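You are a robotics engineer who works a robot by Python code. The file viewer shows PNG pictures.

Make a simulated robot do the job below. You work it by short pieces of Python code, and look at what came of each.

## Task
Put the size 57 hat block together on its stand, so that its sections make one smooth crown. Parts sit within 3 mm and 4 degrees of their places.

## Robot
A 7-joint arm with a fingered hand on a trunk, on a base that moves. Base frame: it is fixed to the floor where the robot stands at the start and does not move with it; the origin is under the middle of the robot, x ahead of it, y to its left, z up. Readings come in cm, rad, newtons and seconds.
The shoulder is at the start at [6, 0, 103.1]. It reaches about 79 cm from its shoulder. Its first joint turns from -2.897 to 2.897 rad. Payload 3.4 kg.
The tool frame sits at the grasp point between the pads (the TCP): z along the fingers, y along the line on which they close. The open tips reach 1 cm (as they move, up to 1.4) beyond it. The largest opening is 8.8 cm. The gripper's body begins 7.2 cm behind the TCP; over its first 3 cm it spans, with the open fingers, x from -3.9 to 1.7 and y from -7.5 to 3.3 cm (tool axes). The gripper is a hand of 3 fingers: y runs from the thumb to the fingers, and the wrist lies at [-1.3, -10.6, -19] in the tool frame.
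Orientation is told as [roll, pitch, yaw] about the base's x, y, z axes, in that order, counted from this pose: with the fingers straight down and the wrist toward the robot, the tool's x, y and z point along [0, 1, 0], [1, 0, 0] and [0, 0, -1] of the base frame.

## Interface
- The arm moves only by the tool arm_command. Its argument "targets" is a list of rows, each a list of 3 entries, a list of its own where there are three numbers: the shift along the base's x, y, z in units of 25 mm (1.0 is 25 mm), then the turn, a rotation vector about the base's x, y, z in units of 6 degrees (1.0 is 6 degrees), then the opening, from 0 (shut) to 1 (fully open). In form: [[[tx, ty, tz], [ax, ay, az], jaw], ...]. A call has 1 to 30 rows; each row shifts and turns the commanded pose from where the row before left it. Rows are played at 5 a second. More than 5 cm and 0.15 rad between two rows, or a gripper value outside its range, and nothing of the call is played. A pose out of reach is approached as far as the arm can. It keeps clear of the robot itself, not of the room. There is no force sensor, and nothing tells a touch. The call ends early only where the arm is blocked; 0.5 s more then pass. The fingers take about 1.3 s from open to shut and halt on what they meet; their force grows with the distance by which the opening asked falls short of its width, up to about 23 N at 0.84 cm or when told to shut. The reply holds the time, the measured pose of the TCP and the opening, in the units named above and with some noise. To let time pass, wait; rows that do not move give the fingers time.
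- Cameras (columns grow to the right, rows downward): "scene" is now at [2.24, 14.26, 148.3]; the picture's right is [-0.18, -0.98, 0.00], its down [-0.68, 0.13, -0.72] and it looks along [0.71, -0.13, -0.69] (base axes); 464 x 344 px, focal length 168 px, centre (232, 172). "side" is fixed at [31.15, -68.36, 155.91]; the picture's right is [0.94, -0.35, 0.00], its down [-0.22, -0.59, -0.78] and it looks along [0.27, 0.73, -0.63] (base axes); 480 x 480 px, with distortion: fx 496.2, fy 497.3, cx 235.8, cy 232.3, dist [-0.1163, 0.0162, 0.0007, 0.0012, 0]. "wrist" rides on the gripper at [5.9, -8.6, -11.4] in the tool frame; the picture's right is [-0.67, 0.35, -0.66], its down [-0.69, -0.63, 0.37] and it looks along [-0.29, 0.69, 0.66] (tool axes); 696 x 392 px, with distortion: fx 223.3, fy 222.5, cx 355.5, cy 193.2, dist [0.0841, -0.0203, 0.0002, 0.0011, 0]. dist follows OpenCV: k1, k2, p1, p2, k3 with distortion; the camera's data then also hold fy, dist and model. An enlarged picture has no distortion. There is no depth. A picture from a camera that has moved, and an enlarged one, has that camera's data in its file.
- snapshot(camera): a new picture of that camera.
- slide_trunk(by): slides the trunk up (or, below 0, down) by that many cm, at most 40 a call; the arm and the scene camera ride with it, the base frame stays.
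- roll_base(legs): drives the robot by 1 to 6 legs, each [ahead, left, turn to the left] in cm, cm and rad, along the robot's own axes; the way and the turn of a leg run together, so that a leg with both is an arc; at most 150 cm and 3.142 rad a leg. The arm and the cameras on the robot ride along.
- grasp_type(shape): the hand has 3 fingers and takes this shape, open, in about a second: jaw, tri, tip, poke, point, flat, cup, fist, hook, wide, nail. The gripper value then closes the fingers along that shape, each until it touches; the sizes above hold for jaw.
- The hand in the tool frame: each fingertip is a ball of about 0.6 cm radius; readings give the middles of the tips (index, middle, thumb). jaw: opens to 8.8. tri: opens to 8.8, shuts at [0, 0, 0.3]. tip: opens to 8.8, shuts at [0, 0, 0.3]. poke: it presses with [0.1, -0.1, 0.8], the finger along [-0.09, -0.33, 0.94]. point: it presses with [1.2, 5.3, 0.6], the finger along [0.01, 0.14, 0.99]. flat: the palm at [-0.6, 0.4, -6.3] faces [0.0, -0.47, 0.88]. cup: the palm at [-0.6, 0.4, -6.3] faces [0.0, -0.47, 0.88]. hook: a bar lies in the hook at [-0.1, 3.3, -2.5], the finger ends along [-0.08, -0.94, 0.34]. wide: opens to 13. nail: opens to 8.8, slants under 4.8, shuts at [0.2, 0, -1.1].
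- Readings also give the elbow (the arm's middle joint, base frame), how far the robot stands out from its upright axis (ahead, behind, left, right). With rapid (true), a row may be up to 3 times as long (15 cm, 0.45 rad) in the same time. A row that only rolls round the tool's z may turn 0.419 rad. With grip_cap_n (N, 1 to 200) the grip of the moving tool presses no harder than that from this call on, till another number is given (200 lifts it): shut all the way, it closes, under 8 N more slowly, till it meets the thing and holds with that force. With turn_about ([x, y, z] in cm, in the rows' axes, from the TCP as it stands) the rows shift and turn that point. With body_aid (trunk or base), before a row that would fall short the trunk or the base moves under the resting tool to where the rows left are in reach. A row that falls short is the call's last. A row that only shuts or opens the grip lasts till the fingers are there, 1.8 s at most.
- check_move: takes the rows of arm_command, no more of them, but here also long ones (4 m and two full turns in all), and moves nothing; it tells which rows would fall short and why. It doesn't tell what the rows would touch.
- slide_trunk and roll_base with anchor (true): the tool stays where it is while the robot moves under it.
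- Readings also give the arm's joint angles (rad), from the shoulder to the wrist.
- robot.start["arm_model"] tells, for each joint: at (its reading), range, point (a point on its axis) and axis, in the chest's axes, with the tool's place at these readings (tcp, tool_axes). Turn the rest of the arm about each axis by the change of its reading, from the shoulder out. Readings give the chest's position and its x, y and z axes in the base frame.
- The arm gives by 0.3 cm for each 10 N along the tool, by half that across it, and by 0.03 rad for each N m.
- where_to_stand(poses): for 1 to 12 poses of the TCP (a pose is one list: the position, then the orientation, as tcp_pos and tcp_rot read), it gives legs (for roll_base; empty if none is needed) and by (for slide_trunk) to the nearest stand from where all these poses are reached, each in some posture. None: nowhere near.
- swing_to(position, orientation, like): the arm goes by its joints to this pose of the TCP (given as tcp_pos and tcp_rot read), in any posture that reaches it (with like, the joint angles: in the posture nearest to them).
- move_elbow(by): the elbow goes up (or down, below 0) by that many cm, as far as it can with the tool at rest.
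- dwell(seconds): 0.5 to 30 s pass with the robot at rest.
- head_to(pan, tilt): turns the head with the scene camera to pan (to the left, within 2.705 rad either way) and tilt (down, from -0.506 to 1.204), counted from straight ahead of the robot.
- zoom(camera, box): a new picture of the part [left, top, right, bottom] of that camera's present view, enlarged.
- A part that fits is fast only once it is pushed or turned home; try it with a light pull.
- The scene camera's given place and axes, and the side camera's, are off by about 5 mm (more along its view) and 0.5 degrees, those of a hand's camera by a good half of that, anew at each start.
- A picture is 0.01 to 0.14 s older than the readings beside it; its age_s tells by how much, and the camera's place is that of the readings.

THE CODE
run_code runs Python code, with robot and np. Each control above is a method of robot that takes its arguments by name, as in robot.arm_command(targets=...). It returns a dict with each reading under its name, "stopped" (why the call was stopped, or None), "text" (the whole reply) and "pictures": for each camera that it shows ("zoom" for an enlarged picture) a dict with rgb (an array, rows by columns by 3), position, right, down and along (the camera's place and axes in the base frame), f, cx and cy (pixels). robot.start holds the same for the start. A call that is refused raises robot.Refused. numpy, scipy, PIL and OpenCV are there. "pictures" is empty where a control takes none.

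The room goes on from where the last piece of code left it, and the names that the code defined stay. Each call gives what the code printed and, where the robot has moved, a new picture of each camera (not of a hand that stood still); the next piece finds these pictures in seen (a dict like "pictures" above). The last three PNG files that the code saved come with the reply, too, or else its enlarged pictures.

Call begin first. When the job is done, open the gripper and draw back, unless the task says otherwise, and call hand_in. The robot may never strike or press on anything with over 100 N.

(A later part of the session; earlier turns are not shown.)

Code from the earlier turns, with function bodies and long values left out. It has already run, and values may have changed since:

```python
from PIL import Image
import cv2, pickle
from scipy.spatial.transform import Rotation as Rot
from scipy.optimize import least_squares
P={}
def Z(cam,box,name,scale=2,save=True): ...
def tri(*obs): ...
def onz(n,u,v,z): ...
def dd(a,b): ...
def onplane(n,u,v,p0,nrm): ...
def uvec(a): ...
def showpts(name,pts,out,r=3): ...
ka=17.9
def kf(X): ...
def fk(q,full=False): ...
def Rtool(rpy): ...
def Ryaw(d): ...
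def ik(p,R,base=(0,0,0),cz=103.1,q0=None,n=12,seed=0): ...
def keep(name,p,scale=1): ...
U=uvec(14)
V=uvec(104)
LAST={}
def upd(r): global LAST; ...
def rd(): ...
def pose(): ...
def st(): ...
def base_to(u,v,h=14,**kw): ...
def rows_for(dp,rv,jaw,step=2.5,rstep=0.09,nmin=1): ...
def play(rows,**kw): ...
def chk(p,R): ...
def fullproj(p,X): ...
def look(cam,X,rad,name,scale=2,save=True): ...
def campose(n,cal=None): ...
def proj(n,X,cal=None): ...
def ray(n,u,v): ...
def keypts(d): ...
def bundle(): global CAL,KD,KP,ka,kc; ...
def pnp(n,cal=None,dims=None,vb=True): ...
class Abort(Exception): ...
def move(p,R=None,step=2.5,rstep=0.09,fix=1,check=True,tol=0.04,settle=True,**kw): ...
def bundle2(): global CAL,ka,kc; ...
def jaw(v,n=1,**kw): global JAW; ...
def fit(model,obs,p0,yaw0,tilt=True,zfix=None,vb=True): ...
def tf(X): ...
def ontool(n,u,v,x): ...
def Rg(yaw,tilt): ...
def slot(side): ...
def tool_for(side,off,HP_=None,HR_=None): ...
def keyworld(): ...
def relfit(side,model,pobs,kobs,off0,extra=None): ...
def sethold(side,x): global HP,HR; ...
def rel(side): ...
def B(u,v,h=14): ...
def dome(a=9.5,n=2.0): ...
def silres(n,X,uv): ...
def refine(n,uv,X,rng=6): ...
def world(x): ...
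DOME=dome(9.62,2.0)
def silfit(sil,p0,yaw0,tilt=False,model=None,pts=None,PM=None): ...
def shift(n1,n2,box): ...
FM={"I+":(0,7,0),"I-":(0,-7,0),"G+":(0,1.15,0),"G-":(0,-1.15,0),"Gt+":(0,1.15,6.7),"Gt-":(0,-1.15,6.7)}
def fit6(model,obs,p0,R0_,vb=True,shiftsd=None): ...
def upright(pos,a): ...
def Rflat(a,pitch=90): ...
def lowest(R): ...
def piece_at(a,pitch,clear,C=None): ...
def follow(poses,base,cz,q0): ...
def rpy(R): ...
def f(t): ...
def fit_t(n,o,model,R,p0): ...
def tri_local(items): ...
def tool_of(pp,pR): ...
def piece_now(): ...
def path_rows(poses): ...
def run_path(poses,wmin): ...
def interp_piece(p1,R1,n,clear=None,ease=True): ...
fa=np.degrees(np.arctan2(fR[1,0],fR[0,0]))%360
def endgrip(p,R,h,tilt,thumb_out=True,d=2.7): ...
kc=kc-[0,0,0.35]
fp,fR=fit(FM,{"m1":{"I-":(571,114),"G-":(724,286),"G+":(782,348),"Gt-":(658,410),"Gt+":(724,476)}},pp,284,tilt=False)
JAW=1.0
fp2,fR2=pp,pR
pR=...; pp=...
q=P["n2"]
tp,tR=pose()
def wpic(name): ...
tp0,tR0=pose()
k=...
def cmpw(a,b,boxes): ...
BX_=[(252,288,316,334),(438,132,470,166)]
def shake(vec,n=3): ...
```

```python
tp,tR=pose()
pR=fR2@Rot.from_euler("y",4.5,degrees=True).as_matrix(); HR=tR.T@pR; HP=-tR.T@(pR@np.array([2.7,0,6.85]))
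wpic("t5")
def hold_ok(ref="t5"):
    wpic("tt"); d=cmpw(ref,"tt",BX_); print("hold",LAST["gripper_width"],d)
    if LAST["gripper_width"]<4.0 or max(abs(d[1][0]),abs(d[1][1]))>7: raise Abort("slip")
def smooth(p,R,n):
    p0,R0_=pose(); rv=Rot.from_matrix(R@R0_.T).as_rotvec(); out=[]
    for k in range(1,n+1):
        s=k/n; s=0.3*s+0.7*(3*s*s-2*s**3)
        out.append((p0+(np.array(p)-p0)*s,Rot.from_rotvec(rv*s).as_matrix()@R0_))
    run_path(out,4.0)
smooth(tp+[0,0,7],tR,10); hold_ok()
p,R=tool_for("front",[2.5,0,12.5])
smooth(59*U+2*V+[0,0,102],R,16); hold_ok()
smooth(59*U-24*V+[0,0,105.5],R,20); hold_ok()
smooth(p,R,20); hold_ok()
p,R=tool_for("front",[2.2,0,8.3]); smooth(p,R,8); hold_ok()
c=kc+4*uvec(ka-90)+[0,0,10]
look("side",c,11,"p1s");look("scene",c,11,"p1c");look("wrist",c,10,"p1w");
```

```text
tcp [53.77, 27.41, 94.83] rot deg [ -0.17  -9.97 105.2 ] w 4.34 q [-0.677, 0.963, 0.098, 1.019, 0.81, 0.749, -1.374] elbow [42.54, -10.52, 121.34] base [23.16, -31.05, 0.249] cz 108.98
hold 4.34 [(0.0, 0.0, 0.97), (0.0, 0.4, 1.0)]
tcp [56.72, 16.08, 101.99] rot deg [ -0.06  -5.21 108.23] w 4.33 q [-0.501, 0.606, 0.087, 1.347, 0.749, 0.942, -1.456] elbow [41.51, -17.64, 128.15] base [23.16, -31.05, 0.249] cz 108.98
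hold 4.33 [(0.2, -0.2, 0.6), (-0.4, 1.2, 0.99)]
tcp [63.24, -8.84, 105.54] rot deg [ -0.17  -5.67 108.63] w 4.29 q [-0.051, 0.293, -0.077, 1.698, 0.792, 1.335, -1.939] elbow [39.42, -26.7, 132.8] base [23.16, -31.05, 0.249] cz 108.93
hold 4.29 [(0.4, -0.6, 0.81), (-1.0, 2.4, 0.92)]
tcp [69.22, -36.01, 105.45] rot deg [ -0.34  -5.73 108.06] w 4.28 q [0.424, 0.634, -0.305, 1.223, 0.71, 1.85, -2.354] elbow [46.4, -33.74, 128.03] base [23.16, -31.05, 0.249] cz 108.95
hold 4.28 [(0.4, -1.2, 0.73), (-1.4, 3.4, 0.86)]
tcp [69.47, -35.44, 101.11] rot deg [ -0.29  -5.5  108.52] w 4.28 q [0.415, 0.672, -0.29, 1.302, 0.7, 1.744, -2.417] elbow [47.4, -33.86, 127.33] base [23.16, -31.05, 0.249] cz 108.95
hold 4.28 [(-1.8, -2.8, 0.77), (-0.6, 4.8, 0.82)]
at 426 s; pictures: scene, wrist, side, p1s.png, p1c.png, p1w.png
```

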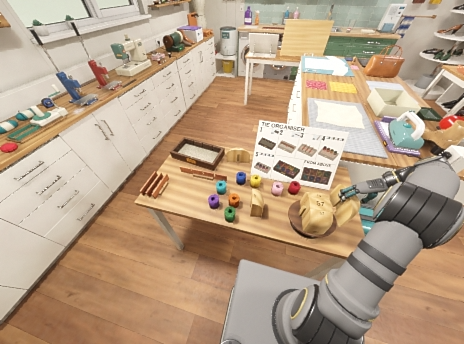

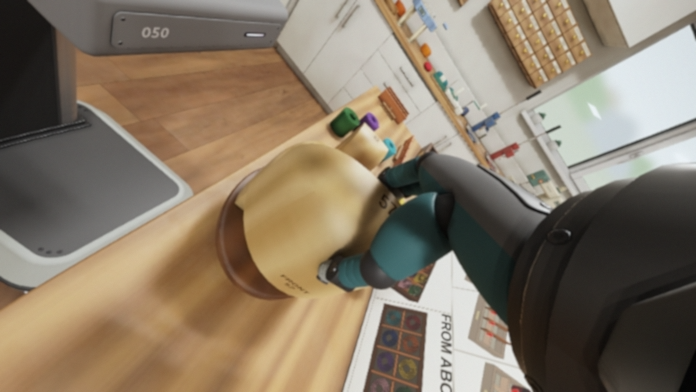

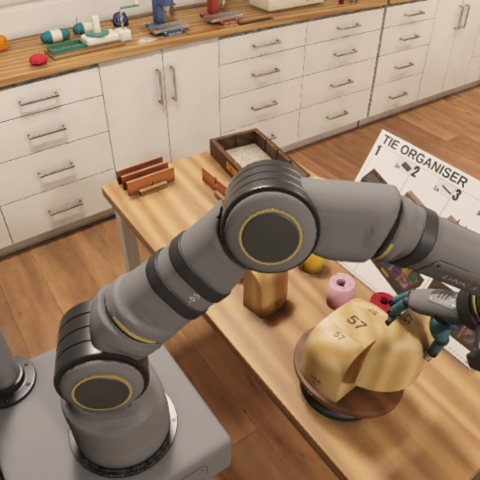

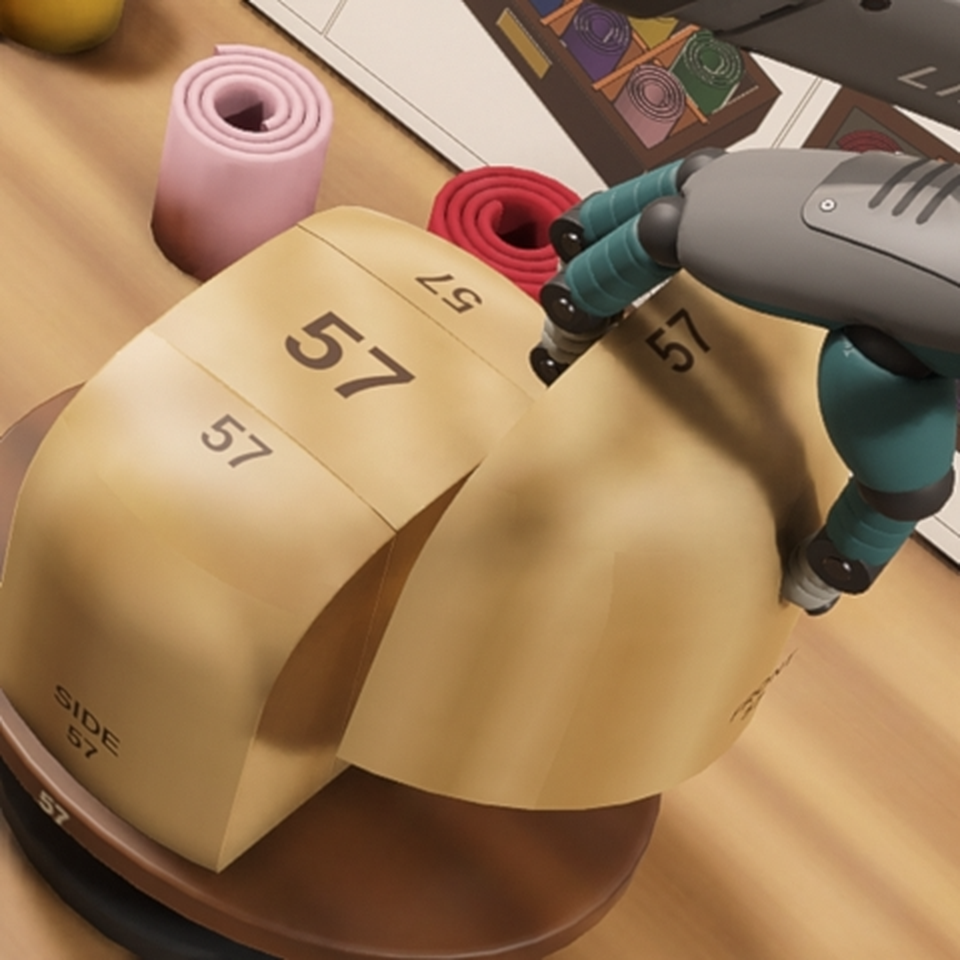

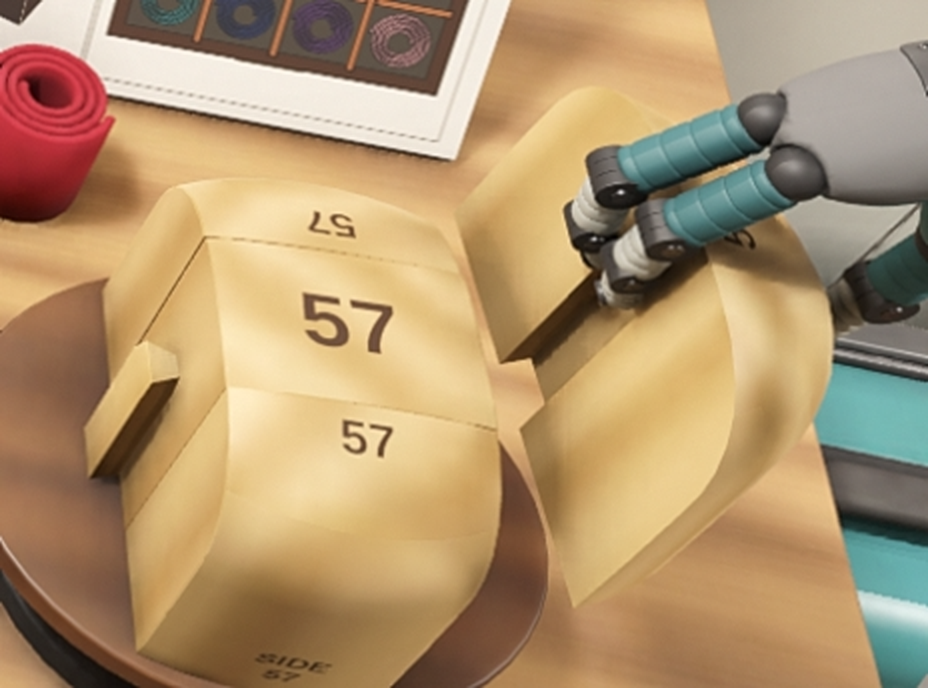

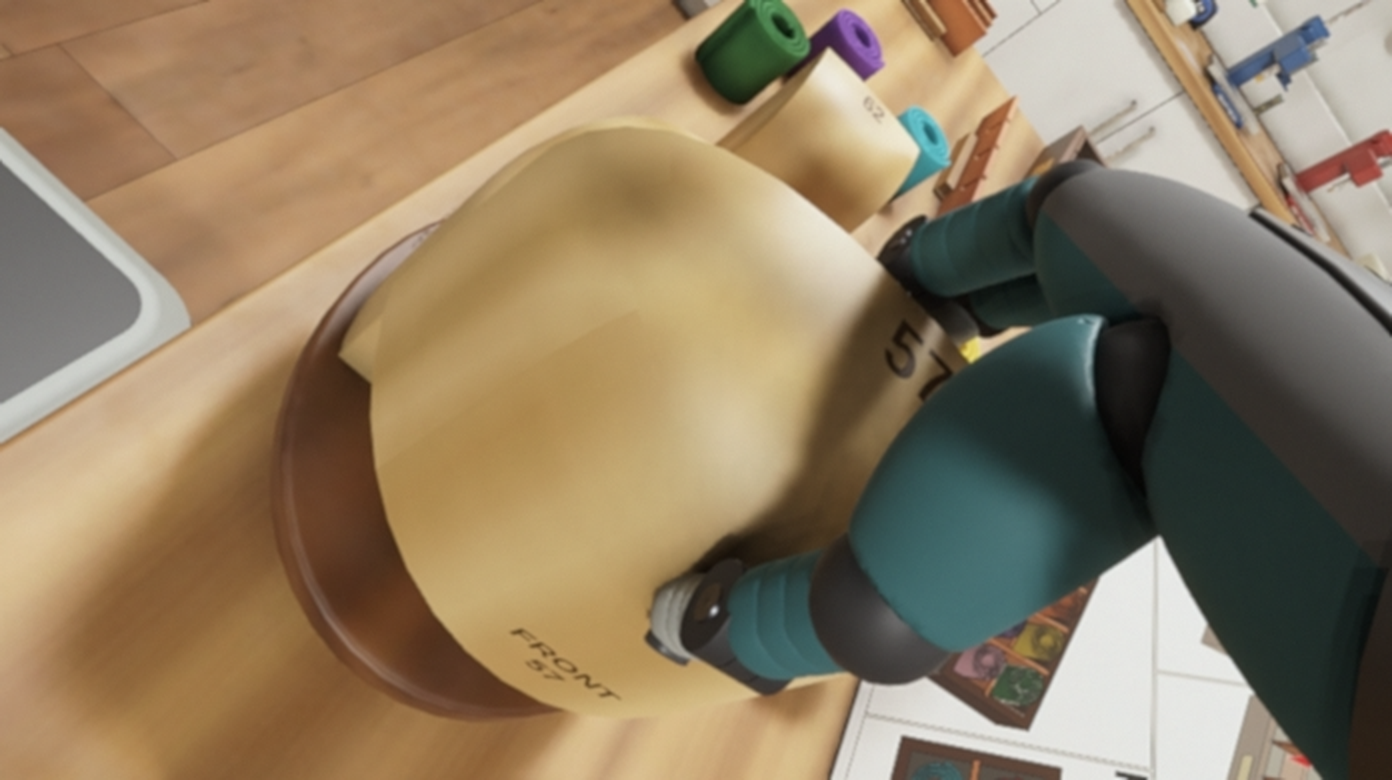

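```python
def kw(x,y,z): return kc+x*uvec(ka)+y*uvec(ka+90)+[0,0,z]
EXTRA={"nB":kw(-7.0,-3.98,0),"nA":kw(-7.0,3.98,0),"fC":kw(7.0,-3.98,0),"fD":kw(7.0,3.98,0)}
def relfit2(side,model,pobs,sobs,kobs,x0):
    sp,sR=slot(side); KW=keyworld(); KW.update(EXTRA); names=list(dict.fromkeys(list(pobs)+list(sobs))); sobs={k:np.array(v,float) for k,v in sobs.items()}
    def TT(x,i):
        R=sR@Rot.from_rotvec(x[3:6]).as_matrix(); p=sp+sR@x[:3]; nu=x[6+6*i:12+6*i]
        return p,R,(lambda X: Rot.from_rotvec(nu[3:]).apply(X-kc)+kc+nu[:3]),nu
    def f(x,vb=False):
        res=[]
        for i,n in enumerate(names):
            p,R,g,nu=TT(x,i); o=pobs.get(n,{}); ko=kobs.get(n,{}); sc=np.linalg.norm(p+[0,0,4]-P[n]["position"])/P[n]["f"]/P[n]["scale"]
            if o or ko:
                X=g(np.array([R@np.array(model[k],float)+p for k in o]+[KW[k] for k in ko])); uv=np.array(list(o.values())+list(ko.values()))
                e=(proj(n,X)-uv)*sc; res.append(e.ravel()/0.03)
                if vb: print(" ",n,dict(zip(list(o)+list(ko),np.linalg.norm(e,axis=1).round(2).tolist())),"shift",nu[:3])
            if n in sobs:
                e=silres(n,g(DOME@R.T+p),sobs[n])*sc; res.append(e/0.05)
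                if vb: print(" ",n,"sil",e)
            s=0.3 if P[n]["cam"]=="side" else 1.3
            res+=[nu[:3]/(0.15*s),nu[3:]/(0.004*s)]
        return np.concatenate(res)
    xs=np.r_[1,1,1,.1,.1,.1,np.tile([1,1,1,.1,.1,.1],len(names))]
    r=least_squares(f,np.r_[x0,np.zeros(6*len(names))],x_scale=xs,loss="soft_l1")
    for i,n in enumerate(names):
        if n in sobs:
            p,R,g,nu=TT(r.x,i); sobs[n]=refine(n,sobs[n],g(DOME@R.T+p),rng=3)
    r=least_squares(f,r.x,x_scale=xs,loss="soft_l1"); x=r.x; f(x,True)
    sd=np.sqrt(np.diag(np.linalg.inv(r.jac.T@r.jac)))
    print("rel pos",x[:3],"rot deg",np.degrees(x[3:6]),"sd",sd[:3],np.degrees(sd[3:6]))
    return x[:6]
x=relfit2("front",FM,{"p1c":{"I+":(454,212),"I-":(574,607),"G+":(499,363),"G-":(520,429)},"p1s":{"I-":(336,758)}},
 {"p1s":[(370,678),(400,608),(440,520),(485,457),(548,388),(400,784),(470,802),(560,810),(650,796),(720,762),(770,697),(795,625)],
  "p1c":[(490,172),(545,117),(587,86),(630,101),(832,320),(818,420),(760,490),(680,552),(620,585)],
  "p1w":[(700,137),(770,175),(830,221),(372,400),(378,480),(400,552),(440,620),(490,667),(550,702),(620,716),(700,707)]},
 {"p1c":dict(A=(227,388),B=(497,430),C=(459,273),D=(207,238),nA=(137,655),bA0=(88,478)),"p1s":dict(A=(149,327),B=(397,531),D=(299,225),nB=(219,873)),"p1w":dict(nB=(339,355))},[2.2,0,8.3,0,0,0])
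sethold("front",x)
tp,tR=pose()
for t in LAST["fingertips"]: print(HR.T@(np.array(t)-HP))
```

```text
p1c {'I+': 0.01, 'I-': 0.02, 'G+': 0.05, 'G-': 0.03, 'A': 0.03, 'B': 0.07, 'C': 0.04, 'D': 0.12, 'nA': 0.21, 'bA0': 0.04} shift [-0.21  0.46  0.19]
  p1c sil [ 0.06  0.14  0.14 -0.03 -0.01  0.03  0.28  0.09 -0.06]
  p1s {'I-': 0.09, 'A': 0.0, 'B': 0.04, 'D': 0.03, 'nB': 0.02} shift [ 0.04 -0.02  0.03]
  p1s sil [ 0.04 -0.04 -0.   -0.02  0.03 -0.02 -0.    0.    0.02  0.07  0.19  0.09]
  p1w {'nB': 0.01} shift [-0.   -0.03  0.28]
  p1w sil [-0.04  0.01  0.04  0.02 -0.   -0.01  0.    0.    0.03  0.03 -0.05]
rel pos [ 1.98 -0.    7.64] rot deg [0.55 2.75 3.07] sd [0.03 0.04 0.05] [0.32 0.25 0.23]
HP [0.22 2.13 7.66]
[-0.48 -0.23  7.41]
[-0.52  1.23  7.31]
[ 5.58 -0.1   7.11]
at 426 s; pictures: none, as the robot has not moved
```

```python
wpic("t6")
p,R=tool_for("front",[0.35,0,7.25]); smooth(p,R,10); rel("front"); hold_ok("t6")
look("side",c,11,"p2s");look("scene",c,10,"p2c");
```

```text
tcp [68.68, -33.69, 100.87] rot deg [  0.11  -2.92 105.65] w 4.26 q [0.358, 0.585, -0.297, 1.431, 0.688, 1.641, -2.367] elbow [45.87, -32.43, 129.14] base [23.16, -31.05, 0.249] cz 108.95
est rel [ 0.4  -0.13  7.28] [0.1  0.18 0.24]
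hold 4.26 [(1.2, 0.6, 0.88), (0.4, 0.4, 0.99)]
at 429 s; pictures: scene, wrist, side, p2s.png, p2c.png
```

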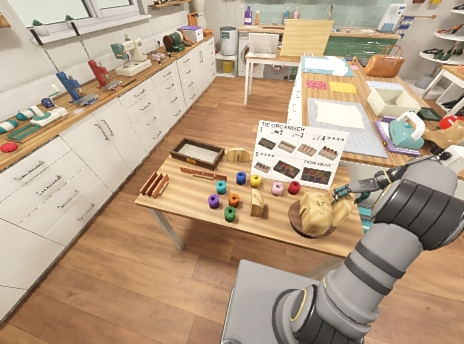

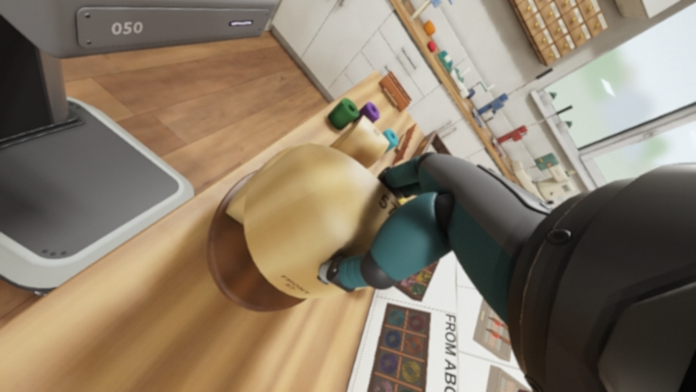

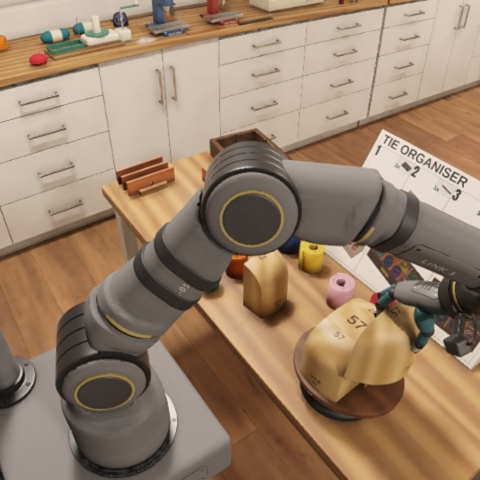

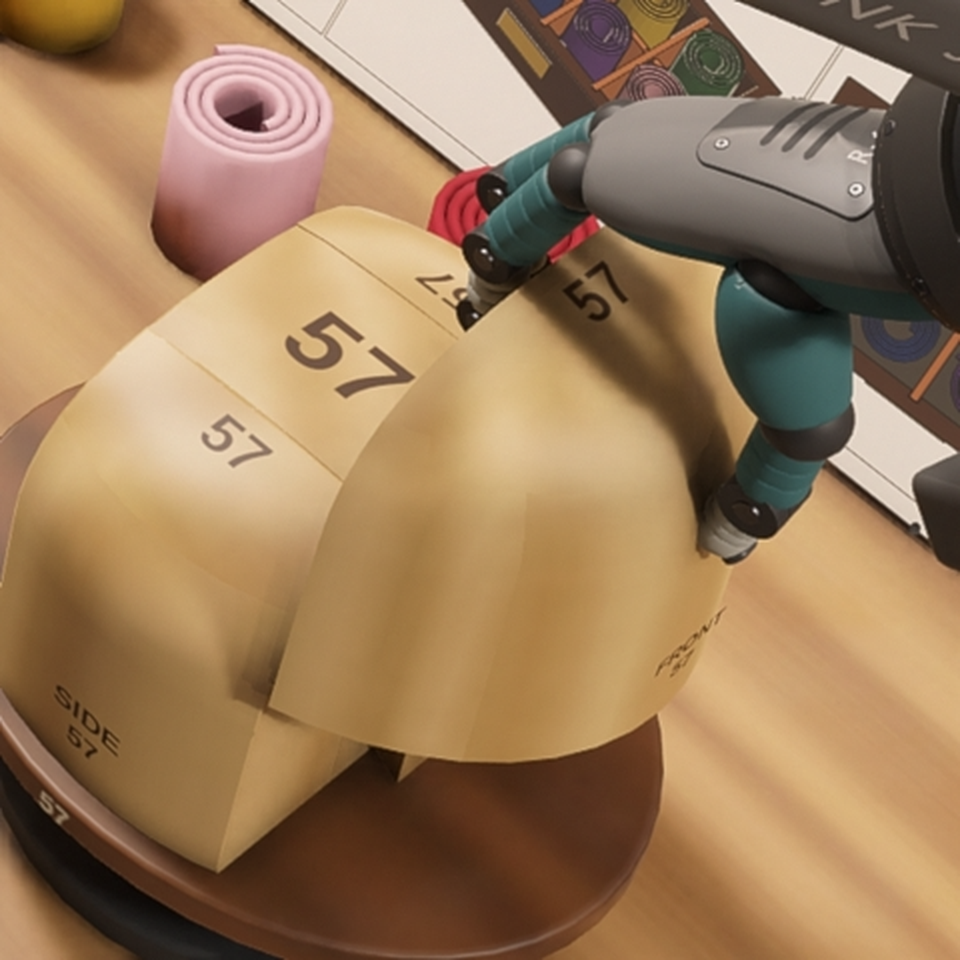

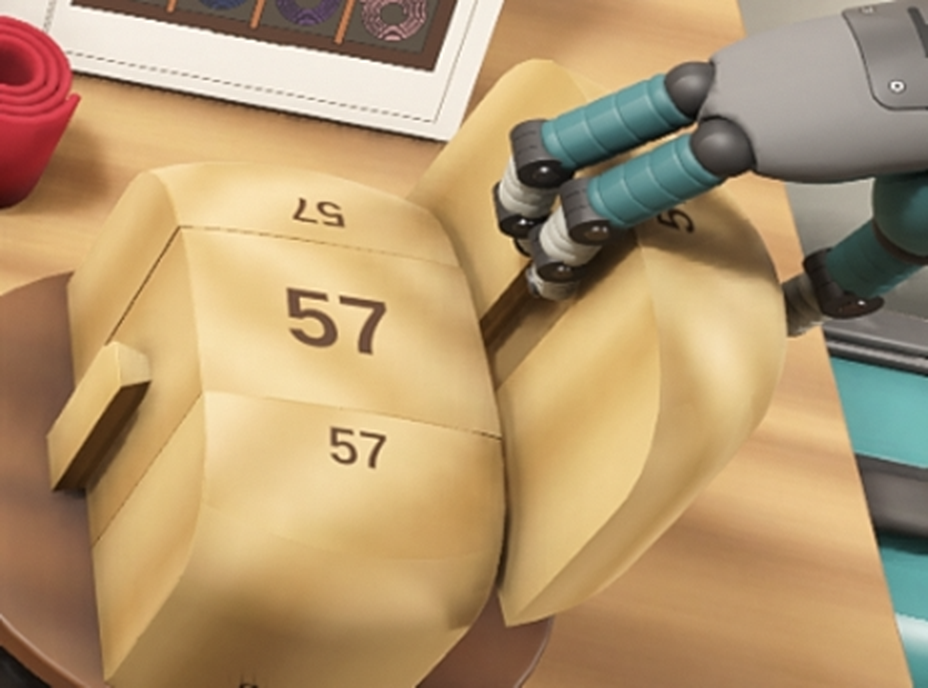

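```python
x=relfit2("front",FM,{"p2c":{"I-":(507,628)},"p2s":{"I-":(268,706)}},
 {"p2s":[(295,620),(330,510),(370,437),(420,373),(470,327),(330,735),(420,757),(500,763),(580,754),(650,724),(690,680),(718,610)],
  "p2c":[(420,183),(470,115),(505,72),(540,59),(575,77),(786,310),(772,400),(720,480),(640,563),(560,612)]},
 {"p2c":dict(A=(203,392),B=(502,437),C=(461,267),D=(181,227),nA=(106,684),bA0=(53,492)),"p2s":dict(A=(149,327),D=(299,225),nB=(219,873),fB0=(399,782))},[0.4,0,7.3,0,0,0])
sp,sR=slot("front"); R=sR@Rot.from_rotvec(x[3:6]).as_matrix(); p=sp+sR@x[:3]
# groove edges vs key top edge in the scene view
KW=keyworld(); d=proj("p2c",KW["B"])[0]-(502,437); d2=proj("p2c",KW["C"])[0]-(461,267); print(d,d2)
for yy in (1.15,-1.15):
    print(yy,proj("p2c",np.array([[0,yy,z] for z in (2.5,3.5,4.5,6.7)])@R.T+p)-(d+d2)/2)
```

```text
p2c {'I-': 0.03, 'A': 0.01, 'B': 0.02, 'C': 0.02, 'D': 0.07, 'nA': 0.12, 'bA0': 0.05} shift [-0.29  0.41  0.31]
  p2c sil [ 0.07  0.09  0.12  0.12 -0.08  0.04  0.01  0.08  0.08 -0.04]
  p2s {'I-': 0.04, 'A': 0.01, 'D': 0.02, 'nB': 0.01, 'fB0': 0.02} shift [ 0.04 -0.02  0.03]
  p2s sil [ 0.02  0.   -0.03 -0.01  0.04  0.    0.   -0.    0.02  0.1   0.09  0.17]
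rel pos [ 0.3  -0.09  7.26] rot deg [-1.13  0.39  0.54] sd [0.04 0.04 0.05] [0.5  0.28 0.3 ]
[12.35  4.24] [14.33  5.45]
1.15 [[479.66 323.48]
 [495.3  304.85]
 [511.3  285.79]
 [547.86 242.24]]
-1.15 [[497.51 392.85]
 [513.74 374.59]
 [530.36 355.89]
 [568.36 313.13]]
at 429 s; pictures: none, as the robot has not moved
```

```python
x[1]=-0.06; x[3]=np.radians(-0.8)
sethold("front",x)
p,R=tool_for("front",[0.1,0,6.95]); smooth(p,R,4); rel("front")
p,R=tool_for("front",[0.05,0,4.2]); smooth(p,R,12); rel("front"); hold_ok("t6"); print(LAST["fingertips"])
c3=kc+4*uvec(ka-90)+[0,0,8]
look("side",c3,10,"p3s");look("scene",c3,10,"p3c");
```

```text
HP [0.16 2.24 7.68]
tcp [68.51, -33.52, 100.69] rot deg [ -0.4   -2.52 105.31] w 4.24 q [0.351, 0.567, -0.297, 1.463, 0.689, 1.611, -2.372] elbow [45.39, -32.41, 129.03] base [23.16, -31.05, 0.249] cz 108.95
est rel [ 0.14 -0.09  7.06] [-0.31 -0.04  0.18]
tcp [68.61, -33.25, 97.69] rot deg [ -0.86  -2.52 104.79] w 4.24 q [0.358, 0.6, -0.284, 1.511, 0.703, 1.536, -2.417] elbow [46.22, -32.58, 128.31] base [23.16, -31.05, 0.249] cz 108.95
est rel [-0.08  0.18  4.06] [ 0.15 -0.06 -0.36]
hold 4.24 [(-0.4, -0.6, 0.8), (1.2, 2.4, 0.95)]
[[0.51, 2.78, 0.26], [-0.96, 3.06, 0.38], [0.04, -3.12, 0.4]]
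at 434 s; pictures: scene, wrist, side, p3s.png, p3c.png
```

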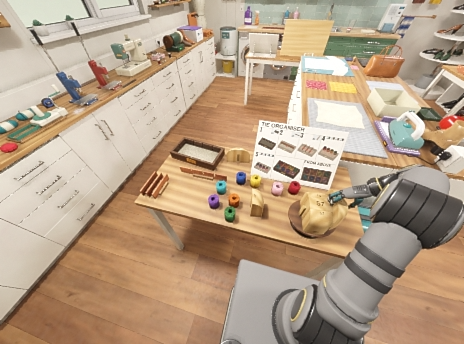

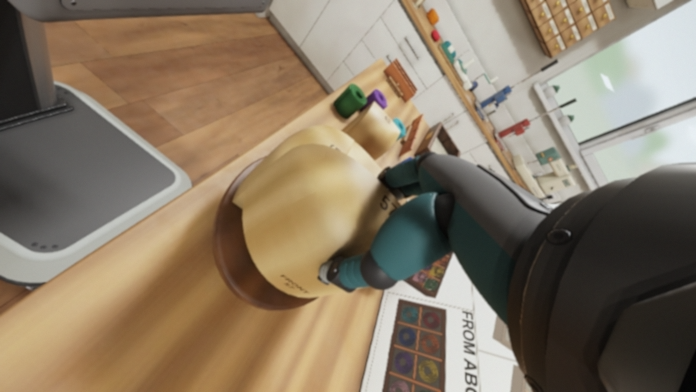

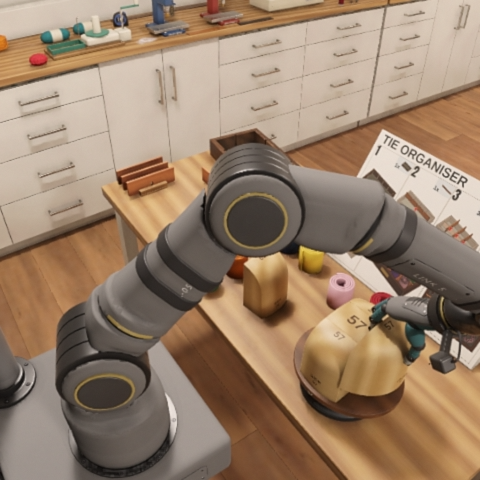

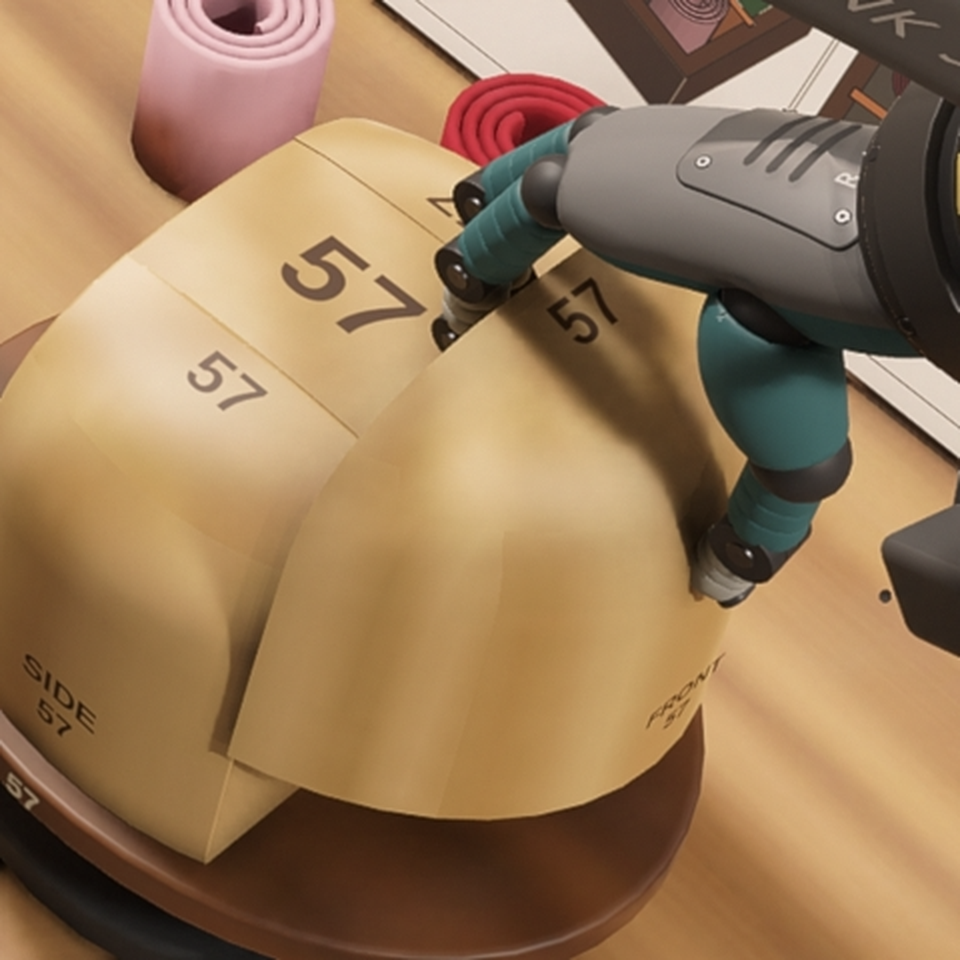

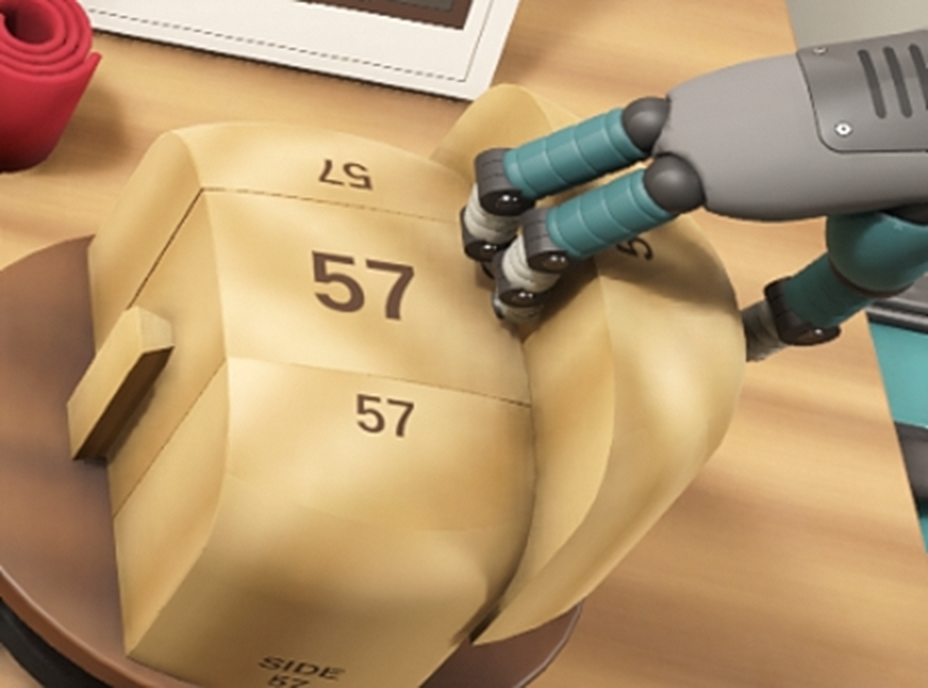

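```python
tp,tR=pose()
play(rows_for(np.array([0,0,-0.55]),np.zeros(3),JAW,step=0.15)); rd(); rel("front"); print(LAST["fingertips"])
jaw(0.0,n=3,grip_cap_n=3)
look("side",c3,10,"p4s")
jaw(0.68,n=1); jaw(0.8,n=1)
look("side",c3,10,"p5s");look("scene",c3,10,"p5c");
```

```text
est rel [-0.03  0.    3.8 ] [ 0.16  0.05 -0.48]
[[0.51, 2.78, 0.26], [-0.87, 2.89, 0.34], [0.04, -3.12, 0.4]]
jaw 0.0 w 4.85 [[0.5, 2.87, 0.28], [-0.98, 2.99, 0.33], [0.0, -3.14, 0.26]]
jaw 0.68 w 5.85 [[0.47, 3.38, 0.34], [-0.93, 3.59, 0.21], [0.02, -3.78, 0.29]]
jaw 0.8 w 7.31 [[0.47, 4.04, 0.39], [-0.89, 4.47, 0.28], [0.0, -4.2, 0.26]]
at 441 s; pictures: scene, wrist, side, p4s.png, p5s.png, p5c.png
```

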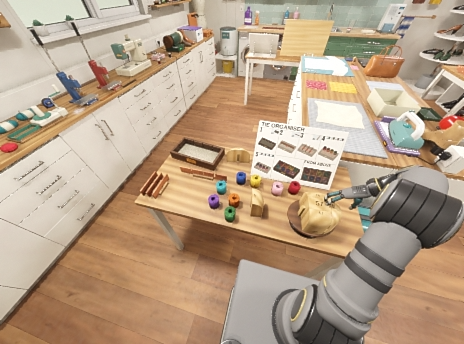

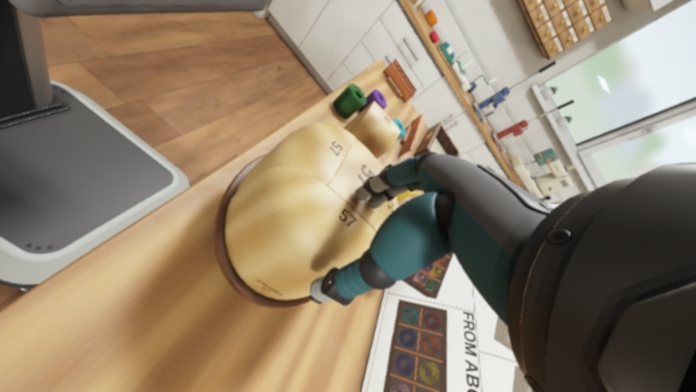

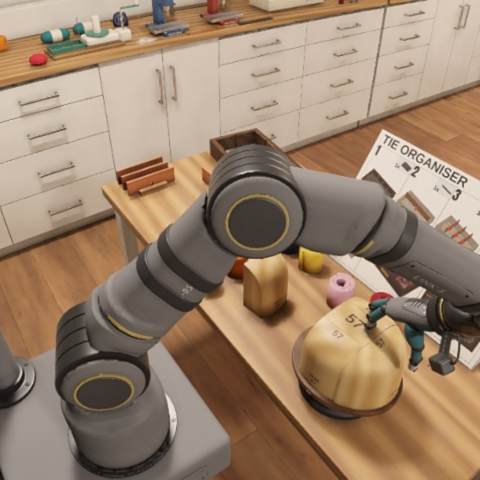

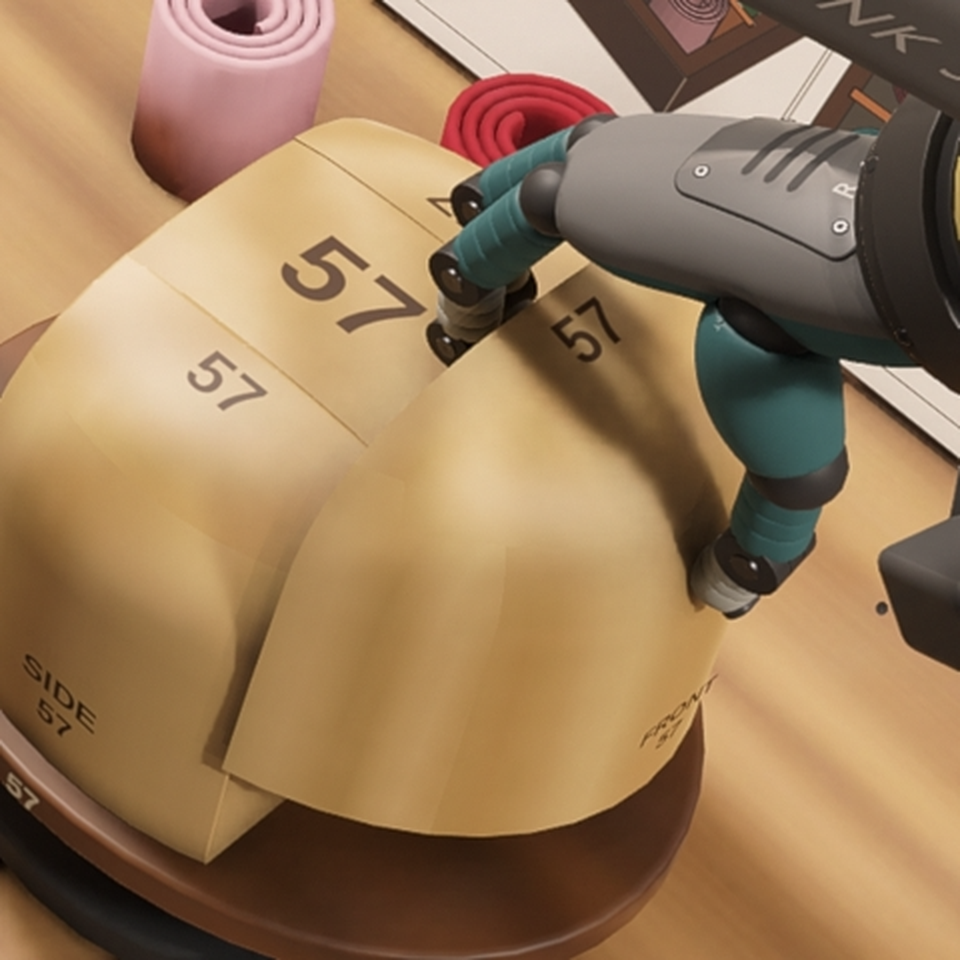

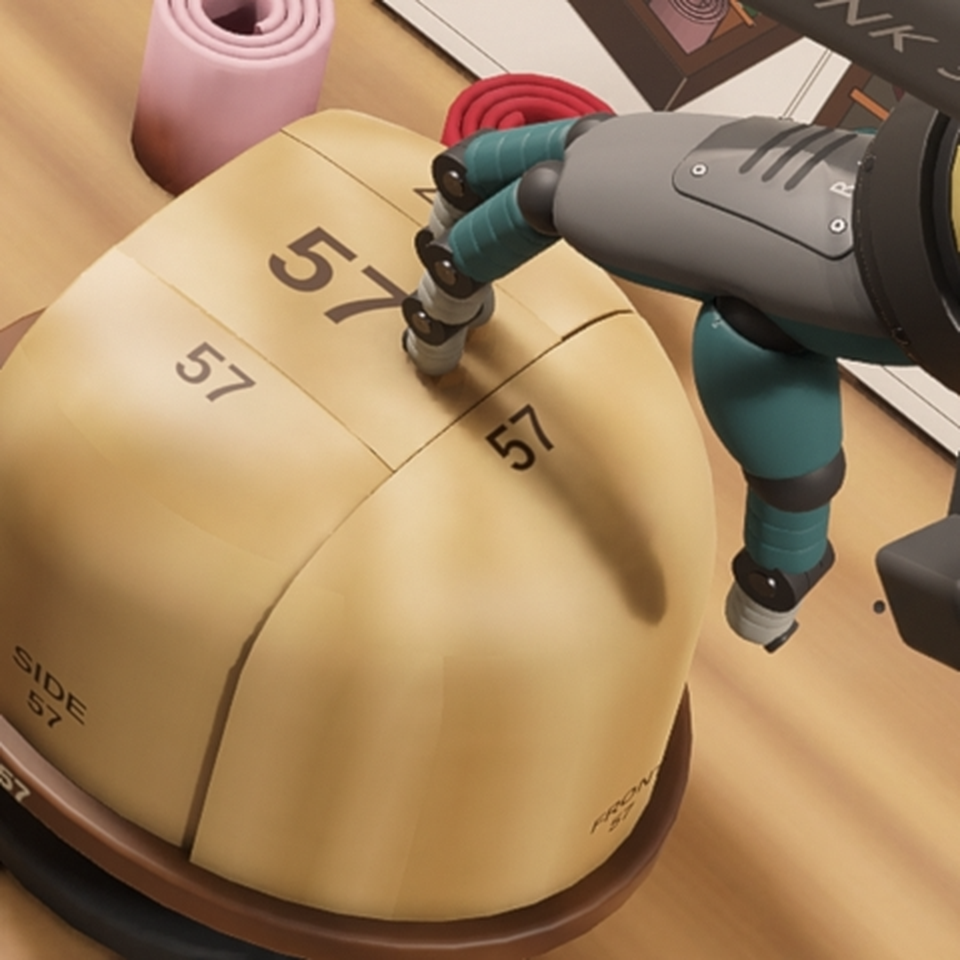

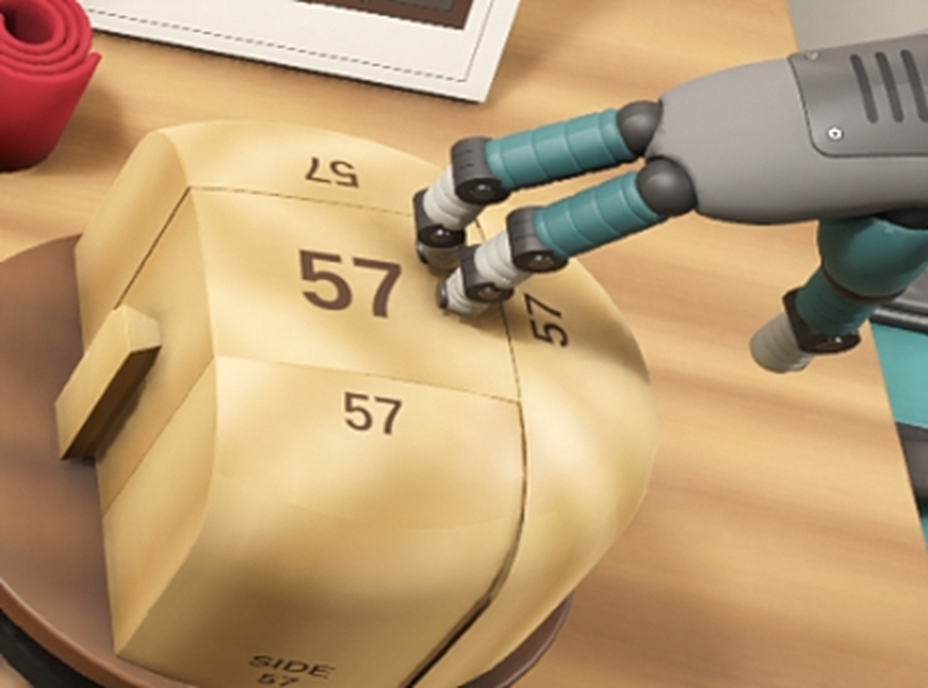

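```python
tp,tR=pose()
move(tp+[0,0,2],tR,step=0.5,fix=0)
move(tp+[0,0,8]+6*V-2*U,Rg(100,0),step=1.5,fix=0); st()
look("wrist",kc+[0,0,5],11,"q1w")
move(kc+[0,0,24]+16*V+6*U,Rg(60,0),fix=0); st()
look("side",kc+[0,0,5],11,"q1s");look("scene",kc+[0,0,5],10,"q1c");
```

```text
err [-0.09  0.05  0.36] [ 0.66 -0.24 -0.02]
err [ 0.19 -0.18 -0.09] [ 0.09  0.13 -0.1 ]
tcp [64.96, -27.83, 105.55] rot deg [ -0.11   0.11 100.1 ] w 7.06 q [0.188, 0.271, -0.312, 1.702, 0.663, 1.511, -2.154] elbow [39.23, -30.1, 132.9] base [23.16, -31.05, 0.249] cz 108.82
err [-0.2   0.11  0.09] [-0.02  0.08  0.13]
tcp [68.68, -10.26, 109.96] rot deg [-0.06 -0.06 59.87] w 7.06 q [-0.154, 0.105, -0.145, 1.758, 0.604, 0.885, -1.08] elbow [34.81, -27.86, 134.56] base [23.16, -31.05, 0.249] cz 108.82
at 448 s; pictures: scene, wrist, side, q1w.png, q1s.png, q1c.png
```

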